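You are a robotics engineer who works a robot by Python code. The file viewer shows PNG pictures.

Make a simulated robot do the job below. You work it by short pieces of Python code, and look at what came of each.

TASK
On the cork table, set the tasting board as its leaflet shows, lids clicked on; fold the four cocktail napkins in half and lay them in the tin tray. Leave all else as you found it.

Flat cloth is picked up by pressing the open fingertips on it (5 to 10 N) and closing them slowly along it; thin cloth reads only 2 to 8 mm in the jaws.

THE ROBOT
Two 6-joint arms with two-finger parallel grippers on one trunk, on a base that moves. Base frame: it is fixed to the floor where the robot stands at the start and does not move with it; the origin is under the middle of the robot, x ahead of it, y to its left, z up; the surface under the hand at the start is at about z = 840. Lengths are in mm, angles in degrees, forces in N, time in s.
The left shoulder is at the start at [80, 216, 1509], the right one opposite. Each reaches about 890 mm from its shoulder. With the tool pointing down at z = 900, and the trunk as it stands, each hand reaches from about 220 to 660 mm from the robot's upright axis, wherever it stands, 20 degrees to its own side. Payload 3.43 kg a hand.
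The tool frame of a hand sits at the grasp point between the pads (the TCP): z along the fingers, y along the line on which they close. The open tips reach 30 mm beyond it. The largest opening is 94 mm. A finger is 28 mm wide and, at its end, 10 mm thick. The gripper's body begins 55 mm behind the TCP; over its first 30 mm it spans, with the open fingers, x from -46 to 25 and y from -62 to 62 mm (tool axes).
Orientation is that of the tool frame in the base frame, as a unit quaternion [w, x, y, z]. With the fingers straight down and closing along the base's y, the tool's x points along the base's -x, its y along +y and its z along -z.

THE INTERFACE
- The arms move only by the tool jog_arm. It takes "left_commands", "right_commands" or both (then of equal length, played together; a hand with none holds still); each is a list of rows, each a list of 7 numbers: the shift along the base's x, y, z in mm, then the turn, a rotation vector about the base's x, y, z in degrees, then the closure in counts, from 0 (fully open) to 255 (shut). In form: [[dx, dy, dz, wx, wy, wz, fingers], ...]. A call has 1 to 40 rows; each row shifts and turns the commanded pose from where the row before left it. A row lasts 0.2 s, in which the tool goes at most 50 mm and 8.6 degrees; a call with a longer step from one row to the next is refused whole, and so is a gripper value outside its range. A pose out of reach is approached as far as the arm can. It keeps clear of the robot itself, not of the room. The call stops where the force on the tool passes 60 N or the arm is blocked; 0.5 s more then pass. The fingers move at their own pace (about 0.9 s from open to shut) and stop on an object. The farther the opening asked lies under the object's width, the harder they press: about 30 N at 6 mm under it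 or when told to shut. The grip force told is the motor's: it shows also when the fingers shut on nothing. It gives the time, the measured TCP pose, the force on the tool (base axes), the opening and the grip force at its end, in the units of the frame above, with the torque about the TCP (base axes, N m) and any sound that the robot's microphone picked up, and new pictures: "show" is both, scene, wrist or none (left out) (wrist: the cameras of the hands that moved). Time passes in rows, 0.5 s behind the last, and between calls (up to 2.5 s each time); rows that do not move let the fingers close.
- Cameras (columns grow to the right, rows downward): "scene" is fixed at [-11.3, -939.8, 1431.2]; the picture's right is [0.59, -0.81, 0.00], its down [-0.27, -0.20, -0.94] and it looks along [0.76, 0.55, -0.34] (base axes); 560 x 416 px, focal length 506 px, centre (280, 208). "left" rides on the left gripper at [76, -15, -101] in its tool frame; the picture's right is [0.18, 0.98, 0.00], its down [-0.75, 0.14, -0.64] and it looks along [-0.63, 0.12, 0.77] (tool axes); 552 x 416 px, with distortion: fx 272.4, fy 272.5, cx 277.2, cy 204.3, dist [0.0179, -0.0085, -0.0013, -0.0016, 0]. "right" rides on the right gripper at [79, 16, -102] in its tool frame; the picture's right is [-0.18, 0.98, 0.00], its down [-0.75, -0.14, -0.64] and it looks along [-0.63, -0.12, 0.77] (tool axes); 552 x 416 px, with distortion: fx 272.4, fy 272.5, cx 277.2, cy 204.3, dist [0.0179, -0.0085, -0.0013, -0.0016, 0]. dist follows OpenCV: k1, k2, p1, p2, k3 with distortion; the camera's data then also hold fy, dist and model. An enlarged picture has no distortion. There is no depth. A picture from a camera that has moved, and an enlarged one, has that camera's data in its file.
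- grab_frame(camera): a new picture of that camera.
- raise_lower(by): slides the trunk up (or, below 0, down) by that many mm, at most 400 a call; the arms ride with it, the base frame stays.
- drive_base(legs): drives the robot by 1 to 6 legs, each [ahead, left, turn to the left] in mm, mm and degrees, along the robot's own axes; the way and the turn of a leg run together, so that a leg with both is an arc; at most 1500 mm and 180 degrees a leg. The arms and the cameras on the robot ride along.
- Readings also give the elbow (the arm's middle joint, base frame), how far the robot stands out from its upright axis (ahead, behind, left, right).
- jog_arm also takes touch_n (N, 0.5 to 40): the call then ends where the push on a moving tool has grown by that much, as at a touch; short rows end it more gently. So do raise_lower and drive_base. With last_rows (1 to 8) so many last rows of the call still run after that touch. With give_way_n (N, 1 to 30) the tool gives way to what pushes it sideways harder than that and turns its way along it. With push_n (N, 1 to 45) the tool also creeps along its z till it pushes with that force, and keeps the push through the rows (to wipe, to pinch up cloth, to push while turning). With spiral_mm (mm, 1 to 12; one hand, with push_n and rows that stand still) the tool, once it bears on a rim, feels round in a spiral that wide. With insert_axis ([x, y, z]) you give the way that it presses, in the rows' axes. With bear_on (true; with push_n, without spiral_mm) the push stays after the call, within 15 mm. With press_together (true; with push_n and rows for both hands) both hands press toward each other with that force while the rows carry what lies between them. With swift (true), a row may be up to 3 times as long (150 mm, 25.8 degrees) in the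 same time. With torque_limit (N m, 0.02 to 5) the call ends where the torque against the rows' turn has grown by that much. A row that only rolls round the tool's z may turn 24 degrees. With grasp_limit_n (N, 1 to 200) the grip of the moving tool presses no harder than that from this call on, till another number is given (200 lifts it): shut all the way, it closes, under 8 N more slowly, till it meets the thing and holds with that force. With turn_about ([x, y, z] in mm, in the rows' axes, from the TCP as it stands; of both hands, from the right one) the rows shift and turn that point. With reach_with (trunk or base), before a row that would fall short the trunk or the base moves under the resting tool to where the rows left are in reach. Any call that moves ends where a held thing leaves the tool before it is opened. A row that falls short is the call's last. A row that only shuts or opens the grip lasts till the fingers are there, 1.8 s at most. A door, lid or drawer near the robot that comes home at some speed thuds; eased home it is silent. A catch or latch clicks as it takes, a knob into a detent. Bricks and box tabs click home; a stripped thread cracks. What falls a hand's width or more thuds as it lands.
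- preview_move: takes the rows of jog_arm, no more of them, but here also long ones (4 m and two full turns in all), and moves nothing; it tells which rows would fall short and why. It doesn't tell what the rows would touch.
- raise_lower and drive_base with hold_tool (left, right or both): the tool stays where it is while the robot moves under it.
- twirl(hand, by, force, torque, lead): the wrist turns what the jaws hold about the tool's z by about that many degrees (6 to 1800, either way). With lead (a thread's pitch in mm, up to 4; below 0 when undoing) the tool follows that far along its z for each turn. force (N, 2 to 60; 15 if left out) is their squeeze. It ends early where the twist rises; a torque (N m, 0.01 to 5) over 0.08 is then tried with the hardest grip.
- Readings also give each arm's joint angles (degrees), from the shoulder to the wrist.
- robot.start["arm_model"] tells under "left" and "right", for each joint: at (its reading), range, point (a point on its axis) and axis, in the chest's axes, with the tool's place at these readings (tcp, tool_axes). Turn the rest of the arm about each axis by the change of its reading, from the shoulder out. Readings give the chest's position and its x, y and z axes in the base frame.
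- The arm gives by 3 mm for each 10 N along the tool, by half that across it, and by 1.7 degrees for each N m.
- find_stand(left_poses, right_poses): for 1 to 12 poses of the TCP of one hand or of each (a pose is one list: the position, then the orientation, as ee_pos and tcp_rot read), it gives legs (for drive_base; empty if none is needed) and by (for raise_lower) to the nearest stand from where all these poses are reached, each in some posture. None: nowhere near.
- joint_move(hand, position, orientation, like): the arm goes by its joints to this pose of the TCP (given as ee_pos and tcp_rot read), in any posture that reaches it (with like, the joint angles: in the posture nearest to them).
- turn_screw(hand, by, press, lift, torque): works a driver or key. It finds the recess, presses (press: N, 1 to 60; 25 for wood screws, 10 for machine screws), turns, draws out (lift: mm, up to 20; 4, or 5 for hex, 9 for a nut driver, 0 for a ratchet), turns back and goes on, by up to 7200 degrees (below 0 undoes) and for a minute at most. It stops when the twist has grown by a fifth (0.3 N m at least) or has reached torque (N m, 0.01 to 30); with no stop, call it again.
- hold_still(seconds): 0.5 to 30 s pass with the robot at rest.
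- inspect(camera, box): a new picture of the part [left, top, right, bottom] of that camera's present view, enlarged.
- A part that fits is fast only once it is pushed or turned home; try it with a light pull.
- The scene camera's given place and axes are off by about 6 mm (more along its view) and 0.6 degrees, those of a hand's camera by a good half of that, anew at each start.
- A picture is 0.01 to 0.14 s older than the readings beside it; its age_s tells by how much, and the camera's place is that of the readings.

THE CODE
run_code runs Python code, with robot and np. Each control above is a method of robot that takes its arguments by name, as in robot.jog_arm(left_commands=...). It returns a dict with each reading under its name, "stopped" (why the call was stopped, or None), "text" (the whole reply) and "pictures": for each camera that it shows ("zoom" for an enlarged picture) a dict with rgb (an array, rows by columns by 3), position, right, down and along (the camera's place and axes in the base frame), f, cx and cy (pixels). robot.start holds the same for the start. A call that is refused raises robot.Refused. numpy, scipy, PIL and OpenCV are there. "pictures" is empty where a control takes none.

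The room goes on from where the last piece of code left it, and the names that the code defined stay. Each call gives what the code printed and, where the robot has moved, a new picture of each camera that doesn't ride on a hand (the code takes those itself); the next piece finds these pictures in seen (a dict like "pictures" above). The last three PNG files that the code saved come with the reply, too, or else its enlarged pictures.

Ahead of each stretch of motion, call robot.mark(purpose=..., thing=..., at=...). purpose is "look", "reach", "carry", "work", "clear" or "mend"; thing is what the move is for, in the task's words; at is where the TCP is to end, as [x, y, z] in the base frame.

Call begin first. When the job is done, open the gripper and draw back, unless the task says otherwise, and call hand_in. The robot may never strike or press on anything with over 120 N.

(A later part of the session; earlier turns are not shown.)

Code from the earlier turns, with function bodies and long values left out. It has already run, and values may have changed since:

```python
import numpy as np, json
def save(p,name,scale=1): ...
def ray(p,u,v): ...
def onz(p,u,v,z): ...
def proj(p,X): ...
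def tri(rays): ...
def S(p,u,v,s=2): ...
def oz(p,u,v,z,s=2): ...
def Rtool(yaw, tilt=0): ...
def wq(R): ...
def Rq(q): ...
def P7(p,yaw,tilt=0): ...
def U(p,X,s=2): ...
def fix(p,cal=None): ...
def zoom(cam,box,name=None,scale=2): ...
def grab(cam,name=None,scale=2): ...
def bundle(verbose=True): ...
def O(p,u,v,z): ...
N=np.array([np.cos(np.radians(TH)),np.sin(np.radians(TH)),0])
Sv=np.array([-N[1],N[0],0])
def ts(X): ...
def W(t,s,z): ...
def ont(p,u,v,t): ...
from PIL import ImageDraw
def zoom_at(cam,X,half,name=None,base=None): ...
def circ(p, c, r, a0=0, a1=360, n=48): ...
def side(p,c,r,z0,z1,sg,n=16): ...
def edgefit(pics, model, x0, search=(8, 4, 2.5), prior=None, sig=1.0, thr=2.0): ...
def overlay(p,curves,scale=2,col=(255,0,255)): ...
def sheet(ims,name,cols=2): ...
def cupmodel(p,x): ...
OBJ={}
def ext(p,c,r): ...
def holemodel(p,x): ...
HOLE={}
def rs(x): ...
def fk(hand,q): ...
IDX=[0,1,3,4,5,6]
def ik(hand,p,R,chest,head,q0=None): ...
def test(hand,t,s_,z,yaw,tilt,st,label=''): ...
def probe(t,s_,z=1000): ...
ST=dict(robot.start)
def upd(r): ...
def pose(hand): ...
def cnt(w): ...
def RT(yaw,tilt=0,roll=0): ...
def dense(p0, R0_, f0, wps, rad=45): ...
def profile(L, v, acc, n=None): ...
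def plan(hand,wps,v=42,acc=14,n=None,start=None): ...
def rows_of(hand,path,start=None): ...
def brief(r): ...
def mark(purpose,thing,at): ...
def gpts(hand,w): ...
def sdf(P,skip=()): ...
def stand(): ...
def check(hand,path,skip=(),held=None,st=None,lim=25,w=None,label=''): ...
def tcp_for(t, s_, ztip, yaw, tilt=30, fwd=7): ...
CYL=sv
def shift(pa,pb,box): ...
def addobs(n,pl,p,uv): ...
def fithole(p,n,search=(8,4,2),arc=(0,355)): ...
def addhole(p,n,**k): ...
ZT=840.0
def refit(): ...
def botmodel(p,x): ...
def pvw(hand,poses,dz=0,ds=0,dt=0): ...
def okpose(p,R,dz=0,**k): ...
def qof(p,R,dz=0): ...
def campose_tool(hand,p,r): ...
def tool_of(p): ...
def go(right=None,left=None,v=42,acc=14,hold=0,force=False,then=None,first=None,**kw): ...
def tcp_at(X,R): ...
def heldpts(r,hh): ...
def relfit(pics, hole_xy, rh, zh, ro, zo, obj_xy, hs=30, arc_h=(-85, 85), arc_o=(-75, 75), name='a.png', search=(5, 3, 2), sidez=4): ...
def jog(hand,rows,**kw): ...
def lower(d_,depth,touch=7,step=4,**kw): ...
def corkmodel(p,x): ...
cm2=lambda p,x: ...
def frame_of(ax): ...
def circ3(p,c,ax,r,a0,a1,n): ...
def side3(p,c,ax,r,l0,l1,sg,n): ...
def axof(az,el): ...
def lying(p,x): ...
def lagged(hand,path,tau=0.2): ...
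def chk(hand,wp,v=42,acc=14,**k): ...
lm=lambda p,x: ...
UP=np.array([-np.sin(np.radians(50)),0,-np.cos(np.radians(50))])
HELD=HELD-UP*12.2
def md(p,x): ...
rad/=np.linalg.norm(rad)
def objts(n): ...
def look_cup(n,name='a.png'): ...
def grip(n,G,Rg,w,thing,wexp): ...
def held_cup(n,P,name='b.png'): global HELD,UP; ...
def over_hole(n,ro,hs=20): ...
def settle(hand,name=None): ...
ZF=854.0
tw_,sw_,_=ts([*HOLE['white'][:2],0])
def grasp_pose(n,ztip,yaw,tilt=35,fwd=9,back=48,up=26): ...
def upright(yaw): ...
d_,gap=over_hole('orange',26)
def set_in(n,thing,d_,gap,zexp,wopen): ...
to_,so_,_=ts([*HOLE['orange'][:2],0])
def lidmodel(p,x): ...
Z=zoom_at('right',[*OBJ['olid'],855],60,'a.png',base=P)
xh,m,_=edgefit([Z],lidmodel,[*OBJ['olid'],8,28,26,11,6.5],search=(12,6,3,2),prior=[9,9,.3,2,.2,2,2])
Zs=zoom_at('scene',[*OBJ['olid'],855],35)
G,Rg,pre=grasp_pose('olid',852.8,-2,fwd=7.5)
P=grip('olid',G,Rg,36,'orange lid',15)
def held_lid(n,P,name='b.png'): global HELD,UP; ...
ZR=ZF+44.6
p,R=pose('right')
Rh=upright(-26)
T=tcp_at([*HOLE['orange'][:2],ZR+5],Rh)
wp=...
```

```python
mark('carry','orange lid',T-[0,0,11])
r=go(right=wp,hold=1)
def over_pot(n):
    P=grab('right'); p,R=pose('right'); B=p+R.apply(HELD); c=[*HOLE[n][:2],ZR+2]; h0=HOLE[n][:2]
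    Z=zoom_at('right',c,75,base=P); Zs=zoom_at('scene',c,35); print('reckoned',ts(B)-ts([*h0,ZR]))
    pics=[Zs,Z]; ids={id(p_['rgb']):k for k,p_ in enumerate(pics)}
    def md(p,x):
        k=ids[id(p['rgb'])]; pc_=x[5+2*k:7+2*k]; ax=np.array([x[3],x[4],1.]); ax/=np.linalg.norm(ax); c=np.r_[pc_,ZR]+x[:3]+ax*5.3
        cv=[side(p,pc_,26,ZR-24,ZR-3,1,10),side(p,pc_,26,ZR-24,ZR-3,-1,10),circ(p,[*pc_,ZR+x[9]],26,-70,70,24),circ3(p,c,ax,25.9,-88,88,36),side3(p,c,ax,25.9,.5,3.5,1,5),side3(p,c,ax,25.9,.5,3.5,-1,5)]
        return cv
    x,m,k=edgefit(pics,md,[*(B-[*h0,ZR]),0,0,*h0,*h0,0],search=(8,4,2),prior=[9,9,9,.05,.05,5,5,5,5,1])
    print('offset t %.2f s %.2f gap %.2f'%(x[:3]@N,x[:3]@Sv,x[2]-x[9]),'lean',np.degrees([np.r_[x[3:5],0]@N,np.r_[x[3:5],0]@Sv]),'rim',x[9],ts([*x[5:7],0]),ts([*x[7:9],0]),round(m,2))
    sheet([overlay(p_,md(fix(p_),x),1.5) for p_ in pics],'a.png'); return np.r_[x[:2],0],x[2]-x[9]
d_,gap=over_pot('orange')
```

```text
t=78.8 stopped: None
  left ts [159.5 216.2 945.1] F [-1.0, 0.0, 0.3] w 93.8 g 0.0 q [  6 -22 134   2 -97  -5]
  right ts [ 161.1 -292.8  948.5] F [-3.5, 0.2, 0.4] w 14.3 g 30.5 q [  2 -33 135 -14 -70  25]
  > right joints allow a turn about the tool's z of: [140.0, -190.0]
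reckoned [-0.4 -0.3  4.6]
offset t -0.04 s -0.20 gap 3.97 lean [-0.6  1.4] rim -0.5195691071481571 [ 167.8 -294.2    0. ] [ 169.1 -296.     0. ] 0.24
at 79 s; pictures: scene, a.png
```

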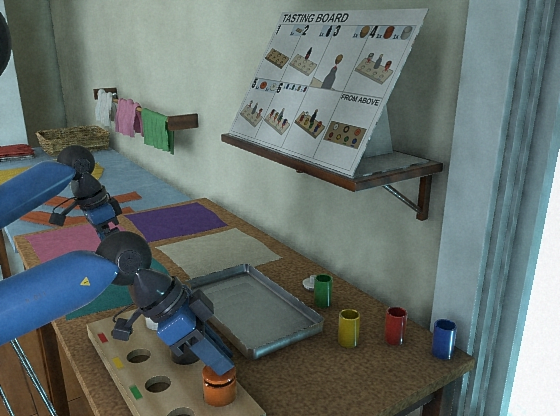

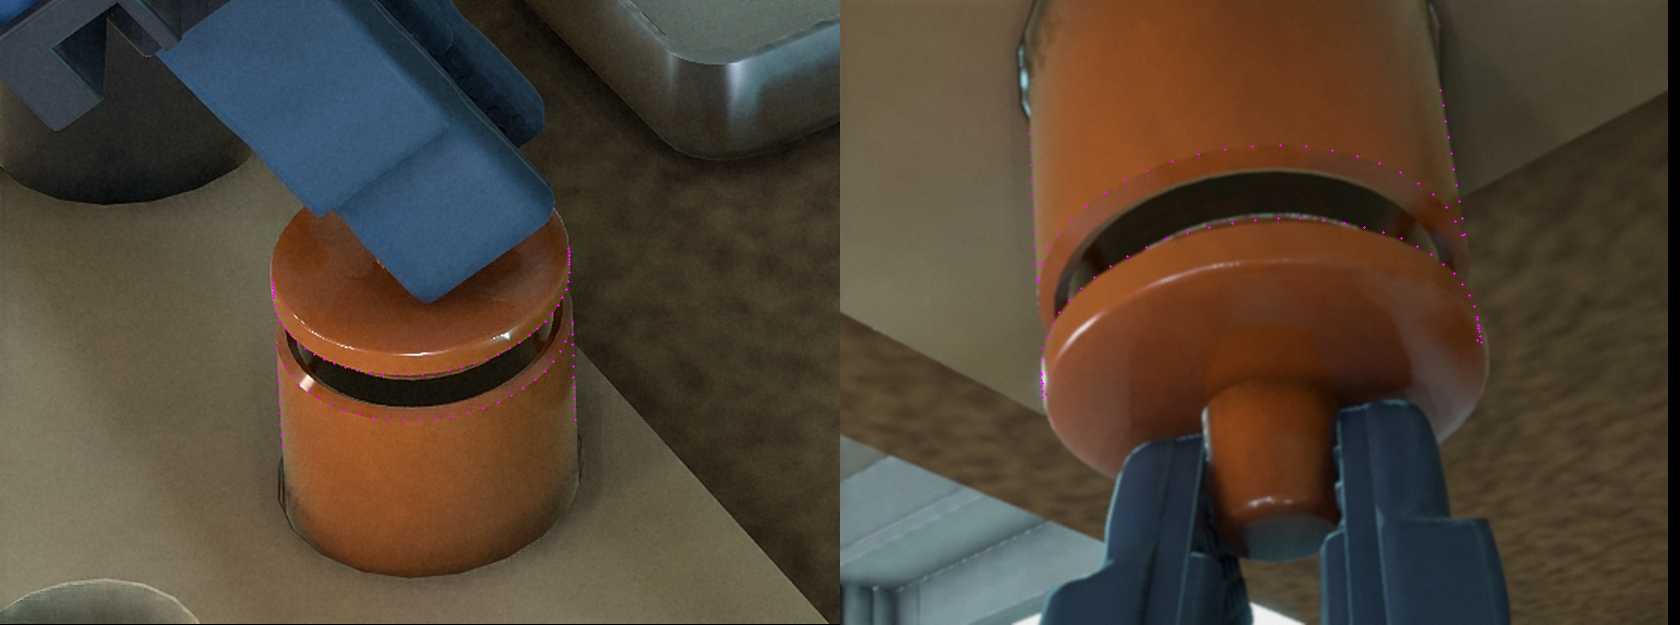

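```python
def press_lid(thing,d_,gap,extra=6.0):
    global rad,zl
    zl=pose('right')[0][2]; rad=pose('right')[0]-np.array(ST['right_elbow']); rad[2]=0; rad/=np.linalg.norm(rad); dn=(gap+5.3)/3
    rows=[[-d_[0],-d_[1],-dn,0,0,0,255],[0,0,-dn,0,0,0,255],[0,0,-dn,0,0,0,255]]+[[*(-rad[:2]*extra/12),-extra/3,0,0,0,255]]*3+[[0,0,0,0,0,0,255]]
    mark('work',thing,pose('right')[0]-[0,0,gap+5.3]); r=jog('right',rows,touch_n=25); print('down',zl-pose('right')[0][2]); return r
def look_pot(n,name='a.png'):
    P=grab('right'); c=[*HOLE[n][:2],ZR-8]; Z=zoom_at('right',c,75,base=P); Zs=zoom_at('scene',c,35); sheet([overlay(Zs,[],1.5),overlay(Z,[],1.5)],name); return Zs,Z
r=press_lid('orange lid',d_,gap)
A=look_pot('orange')
```

```text
t=80.4 stopped: None
  left ts [159.1 216.6 944.9] F [-1.0, 0.6, 0.5] w 93.8 g 0.1 q [  6 -22 134   2 -97  -5]
  right ts [ 160.7 -292.5  938.9] F [-0.2, -1.4, 13.8] w 14.3 g 30.0 q [  2 -34 134 -15 -68  26]
  > right joints allow a turn about the tool's z of: [140.0, -200.0]
  > heard: snap
down 9.600000000000023
at 80 s; pictures: scene, a.png
```

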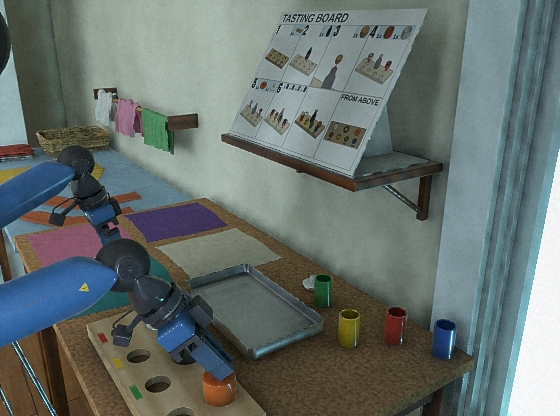

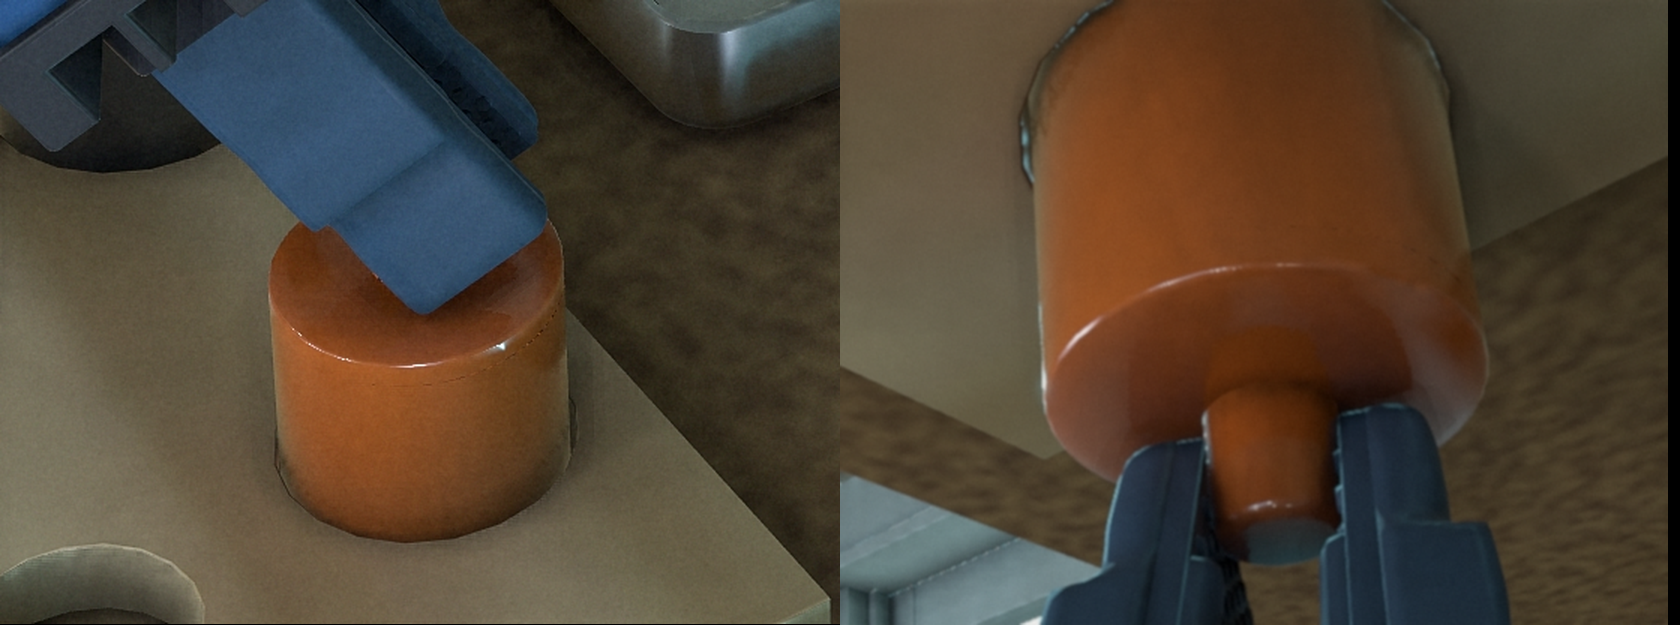

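```python
def pull(thing,up=8.0):
    mark('work',thing,pose('right')[0]+[0,0,2]); r=jog('right',[[rad[0]*.75,rad[1]*.75,up/2,0,0,0,255]]*2); print('down',zl-pose('right')[0][2])
pull('orange lid')
A=look_pot('orange')
```

```text
t=81.1 stopped: None
  left ts [159.8 216.2 945.1] F [-1.4, 0.2, 0.2] w 93.8 g 0.1 q [  6 -22 134   2 -97  -5]
  right ts [ 161.1 -292.6  940.3] F [-0.5, 0.9, -1.0] w 14.3 g 29.8 q [  2 -33 134 -15 -69  25]
  > right joints allow a turn about the tool's z of: [140.0, -190.0]
down 8.200000000000045
at 81 s; pictures: scene, a.png
```

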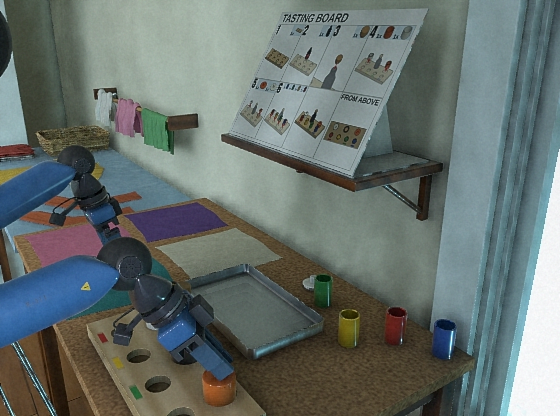

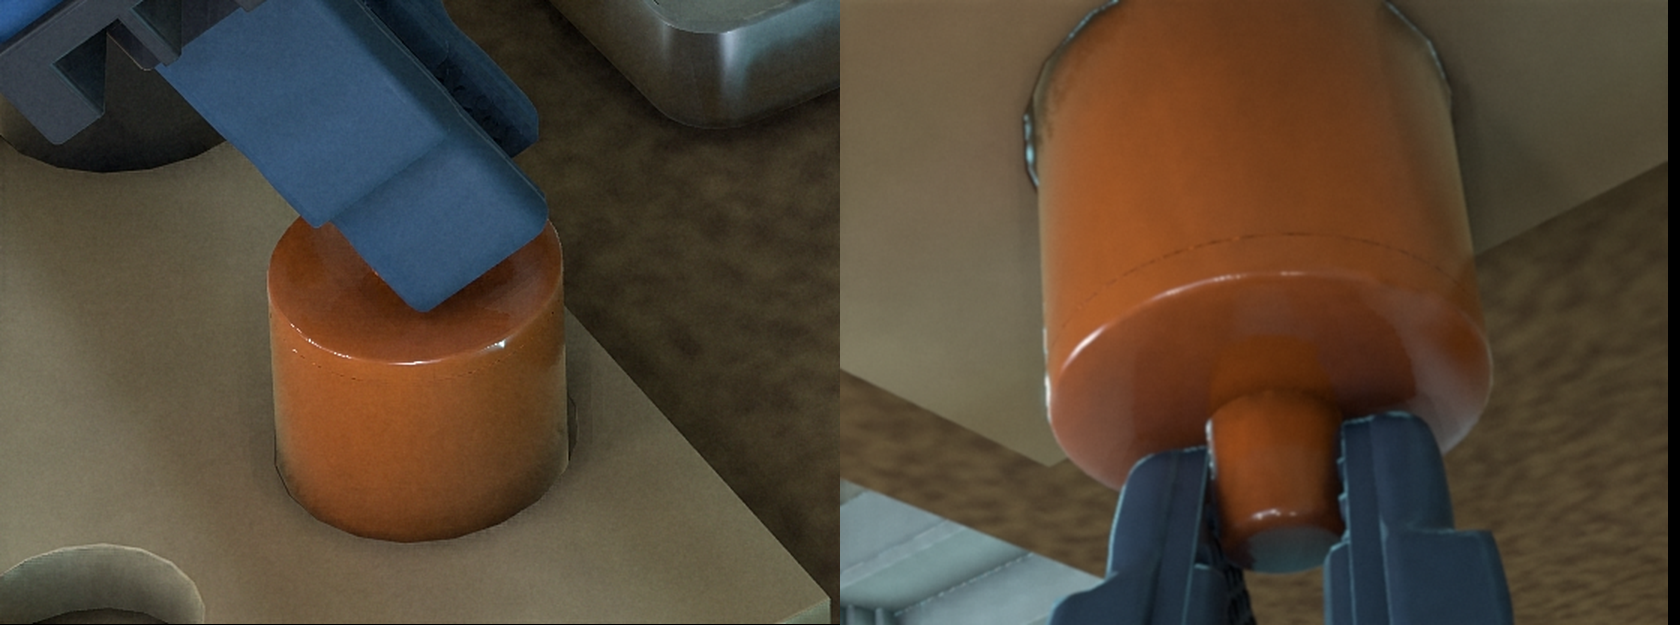

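```python
del CYL['olid']; CYL['orange']=[(to_,so_,26,854,904),(to_,so_,8,904,921)]
import io,contextlib,re
def safe_go(wp,allow=(),minc=9,hand='right',v=42,acc=14,ck={},**kw):
    buf=io.StringIO()
    with contextlib.redirect_stdout(buf): chk(hand,wp,v,acc,lim=22,**ck)
    tx=buf.getvalue(); print(tx,end='')
    bad=[(a_,b_,c_) for a_,b_,c_ in re.findall(r'(\w+)/(\w+) (-?\d+)@',tx) if int(c_)<minc and a_+'/'+b_ not in allow]
    if bad: raise RuntimeError(f'too close {bad}')
    return go(**{hand:wp},v=v,acc=acc,**kw)
mark('clear','orange lid',pose('right')[0]+[0,0,35]); r=jog('right',[[0,0,0,0,0,0,cnt(36)]])
G,Rg,pre=grasp_pose('wlid',852.8,6,fwd=7.5,back=40,up=32)
p,R=pose('right')
wp=[(p+[0,0,36]+N*6,RT(-22,35),cnt(36),18),(W(350,-300,972),RT(-7,35),cnt(36),70),(W(400,-68,960),Rg,cnt(36),60),(pre,Rg,cnt(36))]
mark('reach','white lid',G)
r=safe_go(wp,allow=('orange/tip',),hold=1)
P=grab('right'); Z=zoom_at('right',[*OBJ['wlid'],855],60,base=P)
xh,m,_=edgefit([Z],lidmodel,[*OBJ['wlid'],7.9,26.7,25.9,9.8,5],search=(12,6,3,2),prior=[9,9,.3,.5,.2,.5,.5]); print(ts([*xh[:2],0]),xh[2:],m)
Zs=zoom_at('scene',[*OBJ['wlid'],855],35)
sheet([overlay(Zs,lidmodel(fix(Zs),xh),1.5),overlay(Z,lidmodel(fix(Z),xh),1.5)],'b.png')
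```

```text
t=81.9 stopped: None
  left ts [159.5 216.3 945.2] F [-1.0, 0.6, 0.3] w 93.8 g 0.0 q [  6 -22 134   2 -97  -5]
  right ts [ 161.  -292.7  941.5] F [-0.8, 0.2, 0.1] w 36.4 g 0.1 q [  2 -33 134 -15 -69  25]
  > right joints allow a turn about the tool's z of: [140.0, -190.0]
 n 17 ikerr 0 qmin [-20 -33  73 -14 -79   1] qmax [  8  23 138  -1 -62  24] | orange/tip 10@0, green/finger 14@16, orange/finger 17@0, green/tip 18@16
 lag n 20 ikerr 0 qmin [-19 -33  73 -14 -79   3] qmax [  8  23 137  -2 -62  24] | orange/tip 8@0, green/finger 14@19, orange/finger 15@0, green/tip 18@18
t=85.7 stopped: None
  left ts [159.5 216.3 945.1] F [-0.9, -0.2, -0.1] w 93.8 g 0.1 q [  6 -22 134   2 -97  -5]
  right ts [491.2 -66.6 917.4] F [-2.0, -0.4, 0.6] w 36.4 g 0.0 q [-18  23  72  -9 -62  15]
  > right joints allow a turn about the tool's z of: [150.0, -180.0]
[537.3 -62.3   0. ] [ 8.  26.6 25.9  9.9  4.9] 0.20241680823686345
at 86 s; pictures: scene, b.png
```

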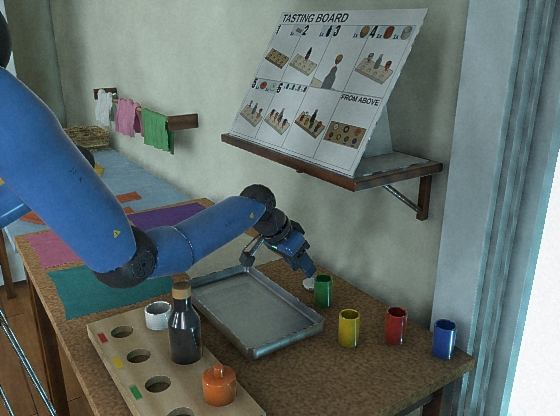

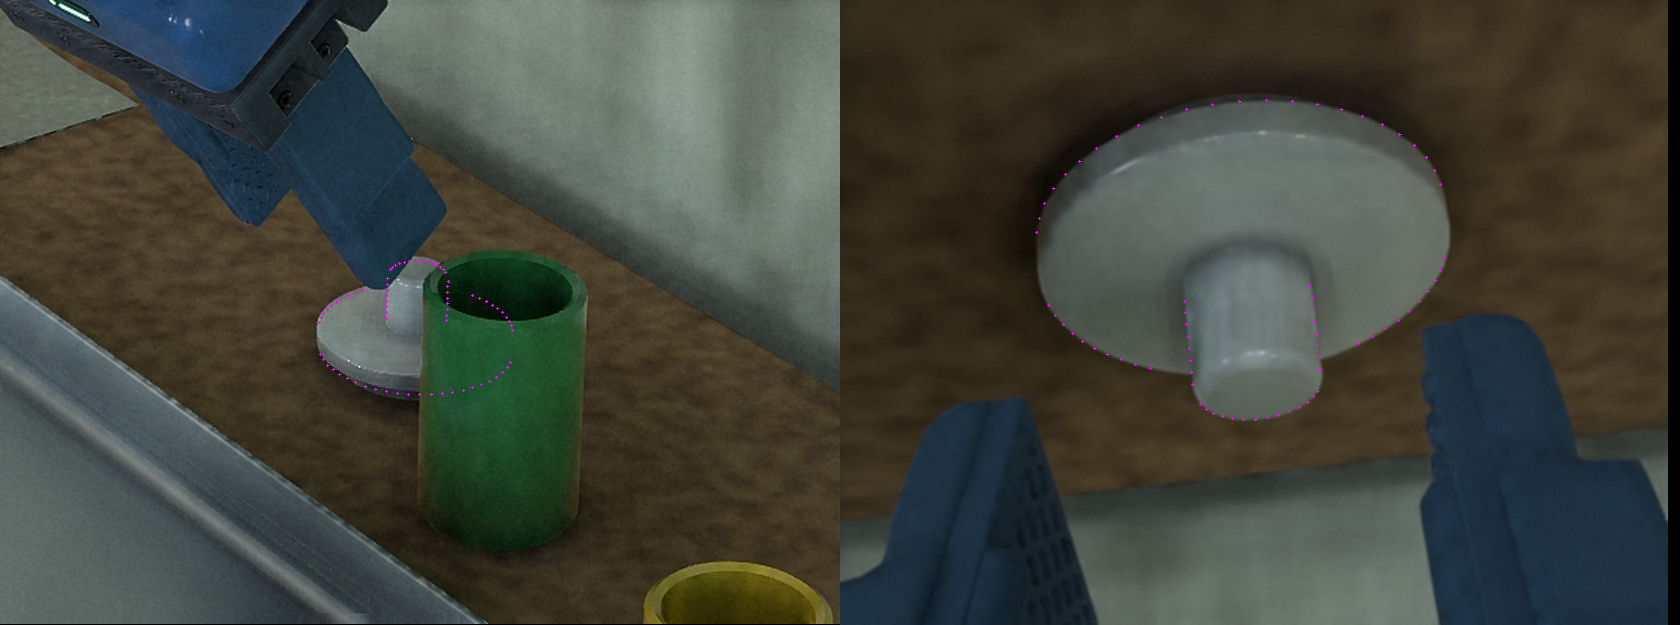

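```python
OBJ['wlid']=xh[:2].copy()
G,Rg,pre=grasp_pose('wlid',852.8,6,fwd=7.5)
P=grip('wlid',G,Rg,36,'white lid',15)
held_lid('wlid',P)
p,R=pose('right'); Rh=upright(14); T=tcp_at([*HOLE['white'][:2],ZR+5.5],Rh)
wp=[(p+[0,0,44]-N*22+Sv*4,R,255,22),(W(390,-45,965),RT(9,35),255,60),(T+[0,0,17]+N*30+Sv*3,Rh,255,20),(T,Rh,255)]
mark('carry','white lid',T-[0,0,11])
r=safe_go(wp,allow=('table/held','white/held'),ck=dict(skip=('wlid',),held=heldpts(26,11),w=16),hold=1)
d_,gap=over_pot('white')
```

```text
t=87.0 stopped: None
  left ts [159.7 216.3 945. ] F [-0.6, -0.1, -0.4] w 93.8 g 0.0 q [  6 -22 134   2 -97  -5]
  right ts [529.9 -63.1 885.3] F [-0.8, -0.2, -1.6] w 36.4 g 0.0 q [-17  32  53  -8 -51  15]
  > right joints allow a turn about the tool's z of: [150.0, -180.0]
t=87.8 stopped: None
  left ts [159.7 216.3 945. ] F [-0.6, -0.5, -0.7] w 93.8 g 0.1 q [  6 -22 134   2 -97  -5]
  right ts [530.  -63.2 885. ] F [-0.4, -0.3, -1.9] w 14.3 g 30.2 q [-17  32  53  -8 -51  15]
  > right joints allow a turn about the tool's z of: [150.0, -180.0]
held [20.3  0.3 40.7] at [536.5 -61.9] 26.7519053033749 0.28
 n 13 ikerr 0 qmin [-48 -22  56 -19 -80  14] qmax [-17  31 129  -8 -52  34] | white/held 5@12, table/held 6@0, white/tip 17@12, table/tip 18@0, green/body 21@0
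 lag n 16 ikerr 0 qmin [-48 -22  54 -19 -80  14] qmax [-17  31 129  -8 -51  34] | table/held 3@0, white/held 5@15, table/tip 15@0, green/body 17@0, white/tip 18@15
t=90.9 stopped: None
  left ts [159.6 216.3 945.1] F [-0.4, -0.1, -0.5] w 93.8 g 0.1 q [  6 -22 134   2 -97  -5]
  right ts [160.1 -47.2 949.5] F [-0.3, -1.1, -1.1] w 14.3 g 30.4 q [-48 -22 129 -20 -78  34]
  > right joints allow a turn about the tool's z of: [130.0, -200.0]
reckoned [ 0.  -0.5  5.9]
offset t 0.60 s 0.25 gap 4.48 lean [ 0.7 -3.8] rim -0.609163952503251 [166.9 -39.9   0. ] [166.9 -45.    0. ] 0.4
at 91 s; pictures: scene, b.png, a.png
```

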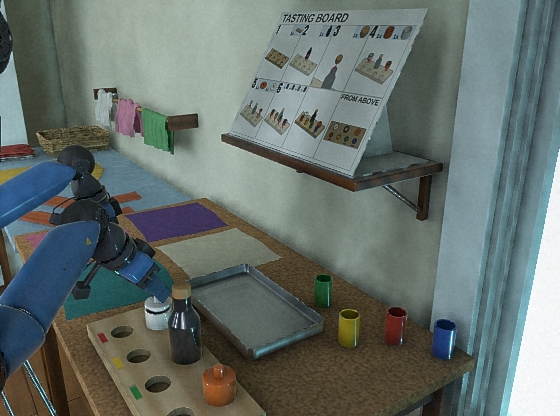

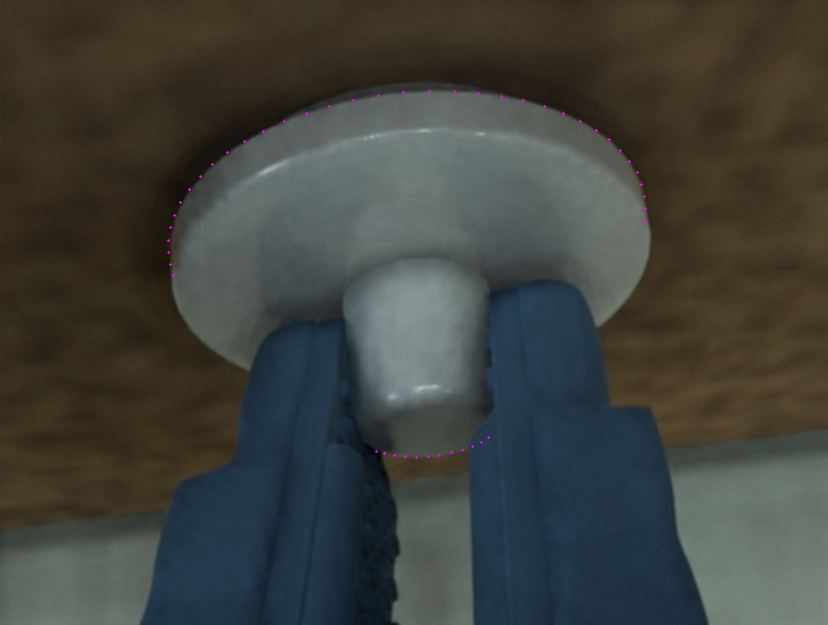

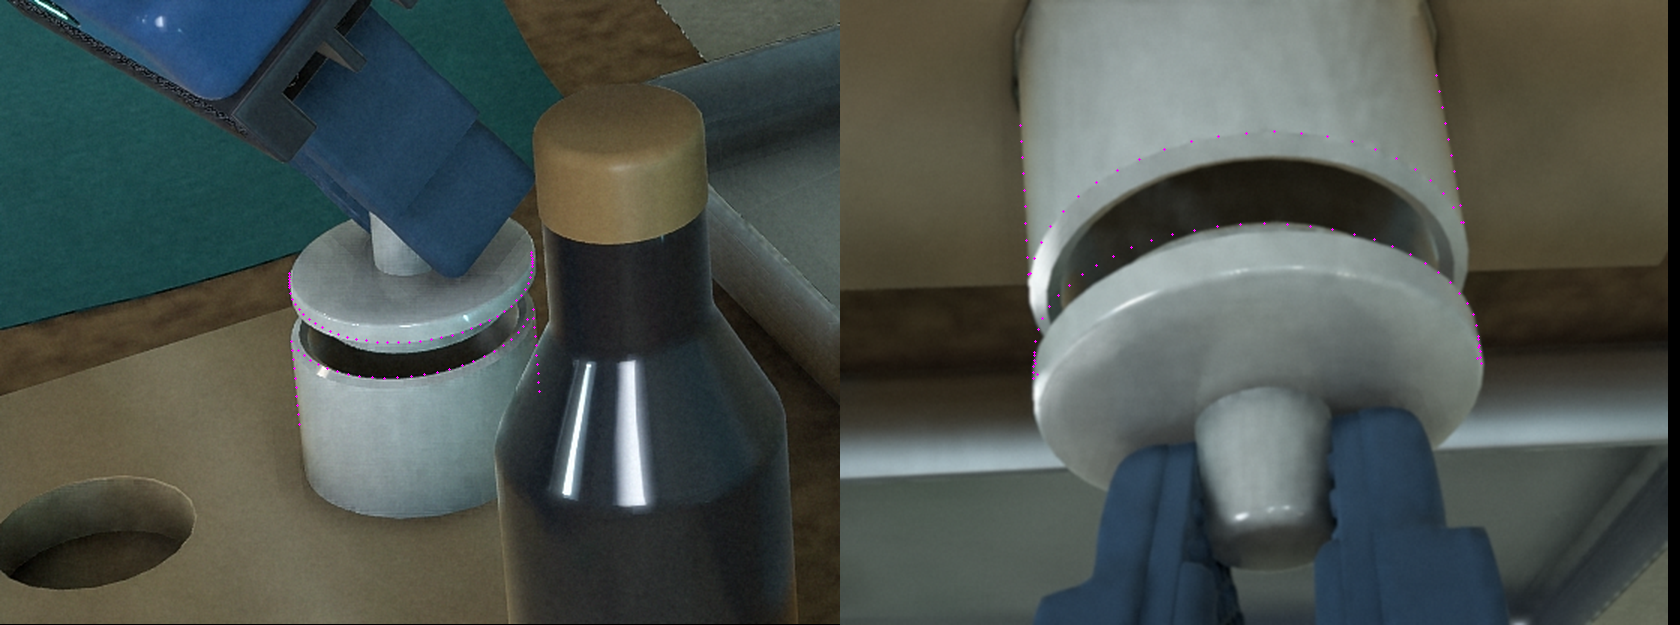

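```python
P=grab('right'); p,R=pose('right'); B=p+R.apply(HELD); h0=HOLE['white'][:2]; c=[*h0,ZR+2]
Z=zoom_at('right',c,75,base=P); Zs=zoom_at('scene',c,35); pics=[Zs,Z]; ids={id(p_['rgb']):k for k,p_ in enumerate(pics)}
def md(p,x):
    k=ids[id(p['rgb'])]; pc_=x[3+2*k:5+2*k]; c=np.r_[pc_+x[:2],ZR+x[2]+5.3]
    cv=[side(p,pc_,26,ZR-24,ZR-3,-1,10),circ(p,[*pc_,ZR+x[7]],22.9,-55,55,24),circ(p,c,25.9,-88,-35,16),circ(p,c,25.9,35,88,16),side(p,c,25.9,c[2]+.5,c[2]+3.5,1,5),side(p,c,25.9,c[2]+.5,c[2]+3.5,-1,5),side(p,pc_,26,ZR-(24 if k else 8),ZR-3,1,10)]
    return cv
x,m,k=edgefit(pics,md,[0,0,5.7,*h0,*h0,0],search=(6,4,2),prior=[9,9,2,1,1,2,2,1]); d_=np.r_[x[:2],0]; gap=x[2]-x[7]
print('offset',d_@N,d_@Sv,'gap',gap,x[7],ts([*x[3:5],0]),ts([*x[5:7],0]),m); sheet([overlay(p_,md(fix(p_),x),1.5) for p_ in pics],'b.png')
if np.linalg.norm(d_)<1.2:
    r=press_lid('white lid',d_,5.3); A=look_pot('white')
```

```text
offset 0.6673119335432975 -0.3034789033302771 gap 5.224382438908263 -0.20138610818628247 [165.7 -44.    0. ] [166.9 -45.    0. ] 0.23301402231323146
t=92.5 stopped: None
  left ts [159.  216.2 945.1] F [-0.5, -0.3, -0.8] w 93.8 g 0.1 q [  6 -22 134   2 -97  -5]
  right ts [158.8 -46.8 938.8] F [1.5, -1.4, 15.7] w 14.3 g 29.7 q [-48 -22 127 -20 -75  35]
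  > right joints allow a turn about the tool's z of: [130.0, -200.0]
  > heard: snap
down 10.700000000000045
at 93 s; pictures: scene, b.png, a.png
```

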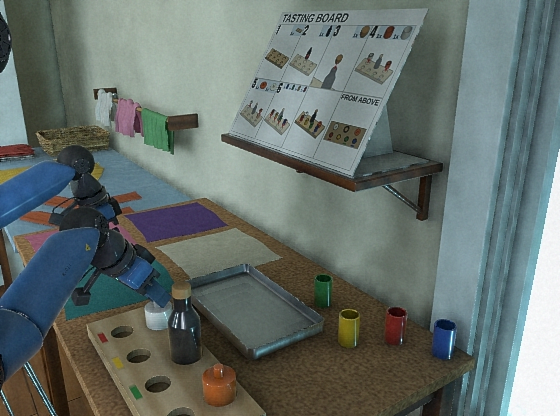

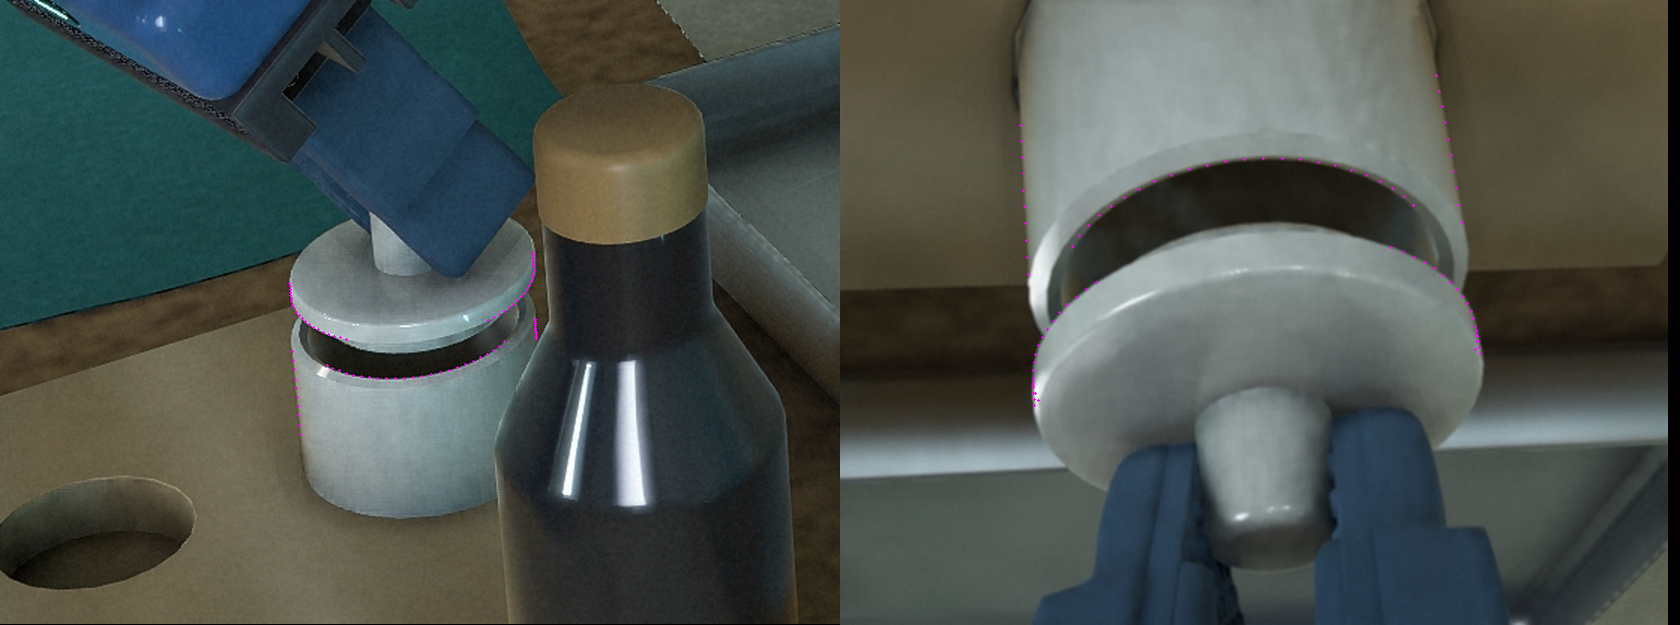

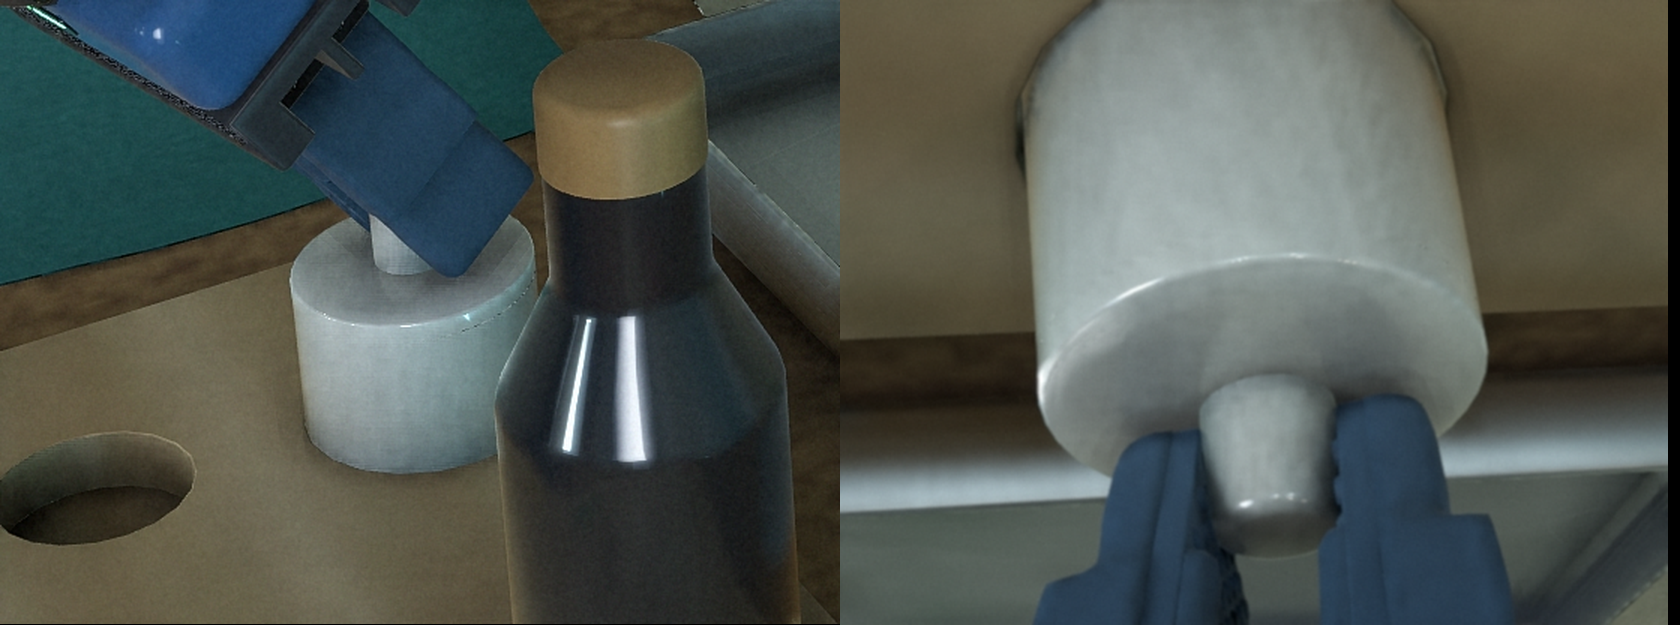

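```python
pull('white lid',8.5)
A=look_pot('white')
```

```text
t=93.2 stopped: None
  left ts [159.8 216.3 945. ] F [-0.7, -0.5, -0.6] w 93.8 g 0.1 q [  6 -22 134   2 -97  -5]
  right ts [159.3 -46.7 940.2] F [0.7, -0.3, -1.0] w 14.3 g 29.9 q [-48 -22 128 -20 -76  35]
  > right joints allow a turn about the tool's z of: [130.0, -200.0]
down 9.299999999999955
at 93 s; pictures: scene, a.png
```

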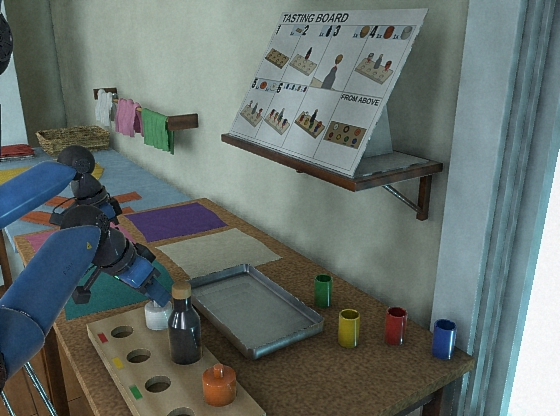

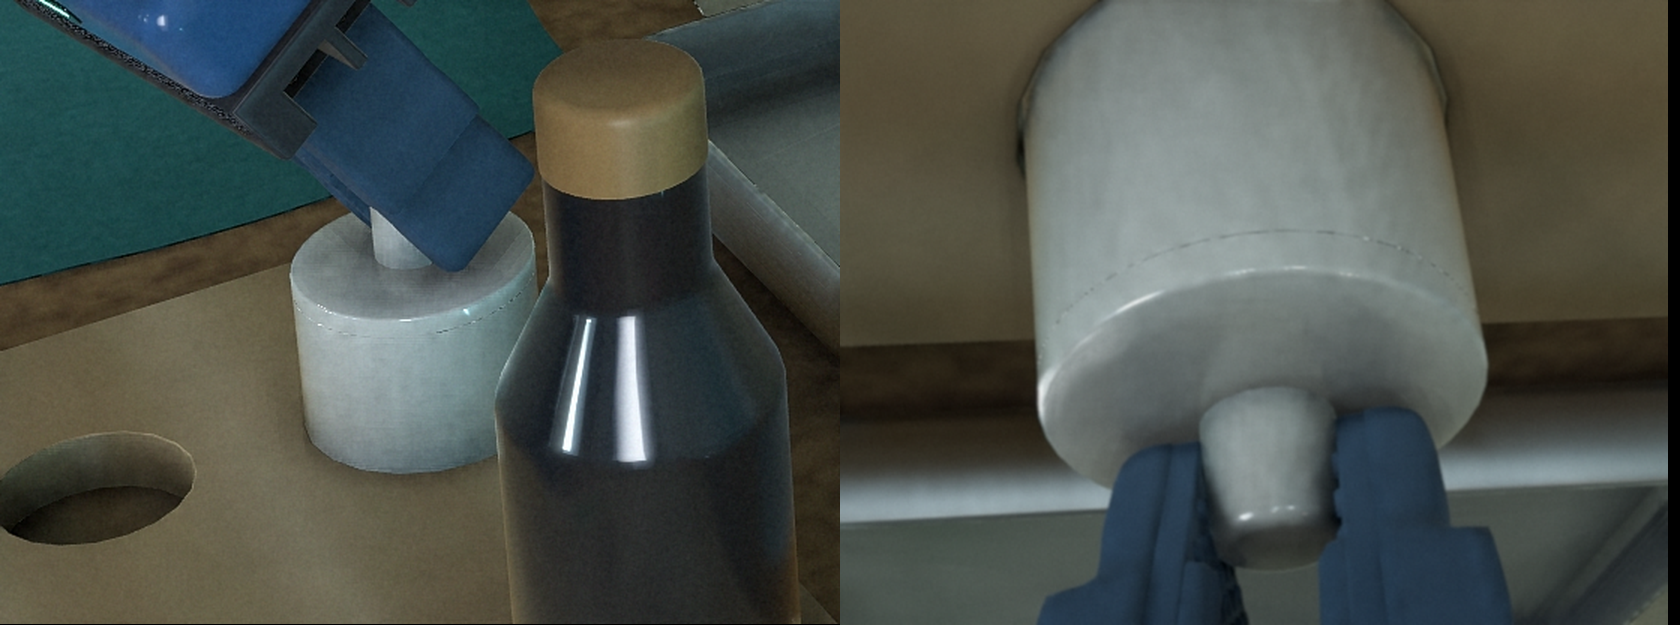

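```python
del CYL['wlid']; CYL['white']=[(tw_,sw_,26,854,904),(tw_,sw_,8,904,921)]
mark('clear','white lid',pose('right')[0]+[0,0,35]); r=jog('right',[[0,0,0,0,0,0,cnt(40)]])
G,Rg,pre=grasp_pose('green',864,8,back=58,up=28)
p,R=pose('right')
wp=[(p+[0,0,36]+N*6,R,cnt(44),18),(W(330,-50,972),RT(10,35),cnt(62),70),(pre,Rg,cnt(64))]
mark('reach','green cup',G)
r=safe_go(wp,allow=('white/tip',),hold=1)
xs,xh=look_cup('green')
```

```text
t=94.1 stopped: None
  left ts [159.5 216.3 945.2] F [-0.5, -0.6, -0.6] w 93.8 g 0.1 q [  6 -22 134   2 -97  -5]
  right ts [159.4 -46.6 941.3] F [1.0, -0.4, 0.2] w 40.5 g 0.0 q [-48 -22 128 -20 -76  34]
  > right joints allow a turn about the tool's z of: [130.0, -200.0]
 n 12 ikerr 0 qmin [-48 -22  90 -19 -83   3] qmax [-10  12 131  -2 -67  34] | white/tip 11@0, white/finger 19@0
 lag n 15 ikerr 0 qmin [-48 -22  90 -20 -82   3] qmax [-10  12 130  -2 -67  34] | white/tip 8@0, white/finger 17@0
t=97.2 stopped: None
  left ts [159.6 216.2 945.1] F [-0.1, -0.2, -0.6] w 93.8 g 0.0 q [  6 -22 134   2 -97  -5]
  right ts [ 442.5 -141.   923.9] F [-0.7, -0.4, 0.8] w 63.2 g 0.0 q [-10  12  90  -2 -67   3]
  > right joints allow a turn about the tool's z of: [170.0, -170.0]
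green was [ 508.5 -131.7] scene [ 508.8 -131.5] 0.35 hand [ 508.1 -133.5] [19.3 61.2] 0.35
at 97 s; pictures: scene, a.png
```

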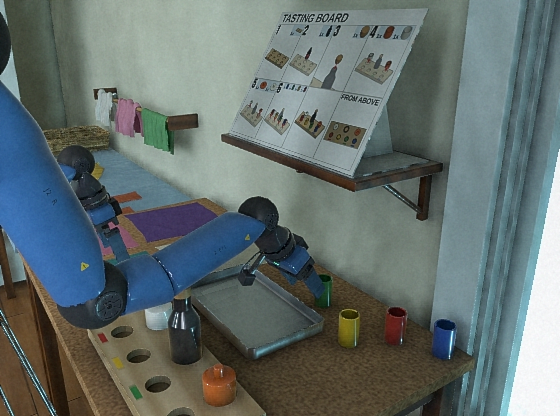

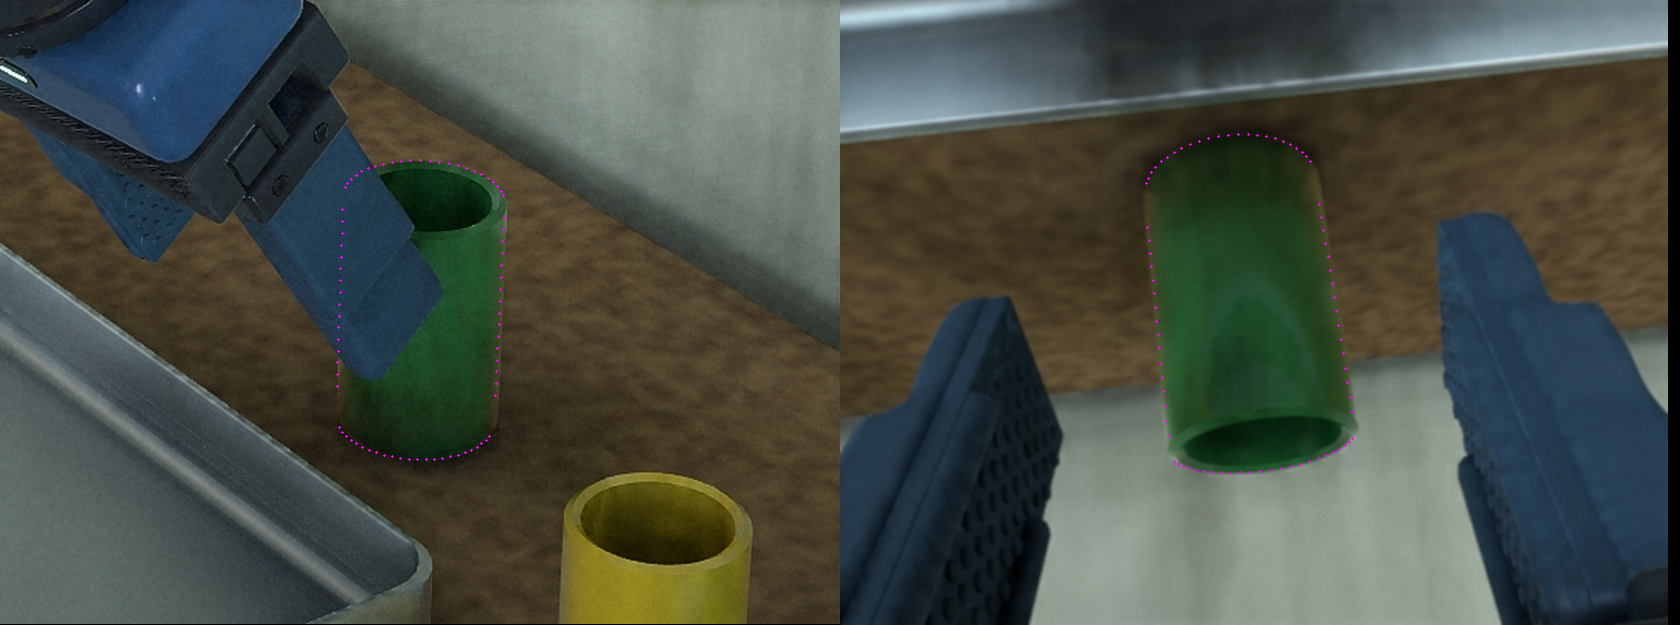

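```python
def check(hand,path,skip=(),held=None,st=None,lim=25,w=None,label='',bp=None):
    ch,hd=st or stand(); q=ST[hand+'_joint angles']; best={}; worst=0; qs=[]
    for k,(p,R,f_) in enumerate(path):
        q,er,pts=ik(hand,p,R,ch,hd,q); worst=max(worst,er); qs.append(q[IDX].copy())
        G,lab=gpts(hand,w if w is not None else 93.8*(1-f_/255)); P=list(R.apply(G)+p); rad=[0]*len(P); lab=list(lab)
        for A,B,r0,r1,l_ in((pts[5],p-R.apply([0,0,135]),42,40,'wrist'),(pts[5],pts[4],42,47,'forearm'),(pts[4],pts[3],47,56,'forearm'),(pts[3],pts[2],58,58,'upper'),(pts[2],pts[1],58,58,'upper')):
            for a_ in np.linspace(0,1,14): P.append(A+(B-A)*a_);rad.append(r0+(r1-r0)*a_);lab.append(l_)
        if held is not None:
            for X in R.apply(held)+p: P.append(X);rad.append(0);lab.append('held')
        lab=np.array(lab)
        for n,dv in sdf(ts(np.array(P)),skip).items():
            dv=dv-np.array(rad)
            for l_ in set(lab):
                m=dv[lab==l_].min()
                if m<best.get((n,l_),(1e9,))[0]: best[(n,l_)]=(m,k)
    qs=np.array(qs)
    print(label,'n',len(path),'ikerr %.0f'%worst,'qmin',qs.min(0).round().astype(int),'qmax',qs.max(0).round().astype(int),'|',', '.join(f'{n}/{l_} {m:.0f}@{k}' for (n,l_),(m,k) in sorted(best.items(),key=lambda z:z[1]) if m<lim))
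OBJ['green'][:2]=0.3*xs[:2]+0.7*xh[:2]; OBJ['green'][2]=19.8
G,Rg,pre=grasp_pose('green',864,8)
check('right',[(*pose('right'),cnt(64))],lim=50,label='now'); check('right',[(G,Rg,cnt(64))],lim=50,label='grasp')
q,er,pts=ik('right',*pose('right'),*stand(),ST['right_joint angles']); print(ts(np.array(pts)),ts(ST['right_elbow']))
Zs=zoom('scene',[40,190,300,385]); pf_=fix(Zs); im=overlay(Zs,[]); dr=ImageDraw.Draw(im)
for X,rr_ in((pts[3],56),(pts[4],47),((pts[4]+pts[5])/2,44.5),(pts[5],42)):
    u,v=U(pf_,X)[0]; rp=rr_*2*pf_['f']/((X-pf_['position'])@pf_['along']); dr.ellipse([u-rp,v-rp,u+rp,v+rp],outline=(255,0,255))
im.save('a.png')
```

```text
now n 1 ikerr 0 qmin [-10  12  90  -2 -67   3] qmax [-10  12  90  -2 -67   3] | bottle/forearm 4@0, trayF/tip 23@0, green/tip 30@0, trayF/finger 38@0, green/finger 45@0, trayR/tip 45@0, trayR/finger 49@0
grasp n 1 ikerr 0 qmin [-10  22  71  -2 -58   3] qmax [-10  22  71  -2 -58   3] | bottle/forearm 2@0, green/finger 11@0, green/tip 11@0, table/tip 24@0, trayF/finger 40@0, table/finger 40@0, trayF/tip 43@0, green/body 45@0
[[ -96.  -237.3 1510.8]
 [ -96.  -237.3 1408.9]
 [ -73.9 -233.2 1302.5]
 [  13.3 -216.7 1062.1]
 [ 118.5 -196.9 1047. ]
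 [ 326.2 -157.8 1091.9]
 [ 365.9 -152.1 1034.5]] [  12.9 -217.4 1062. ]
at 97 s; pictures: a.png
```

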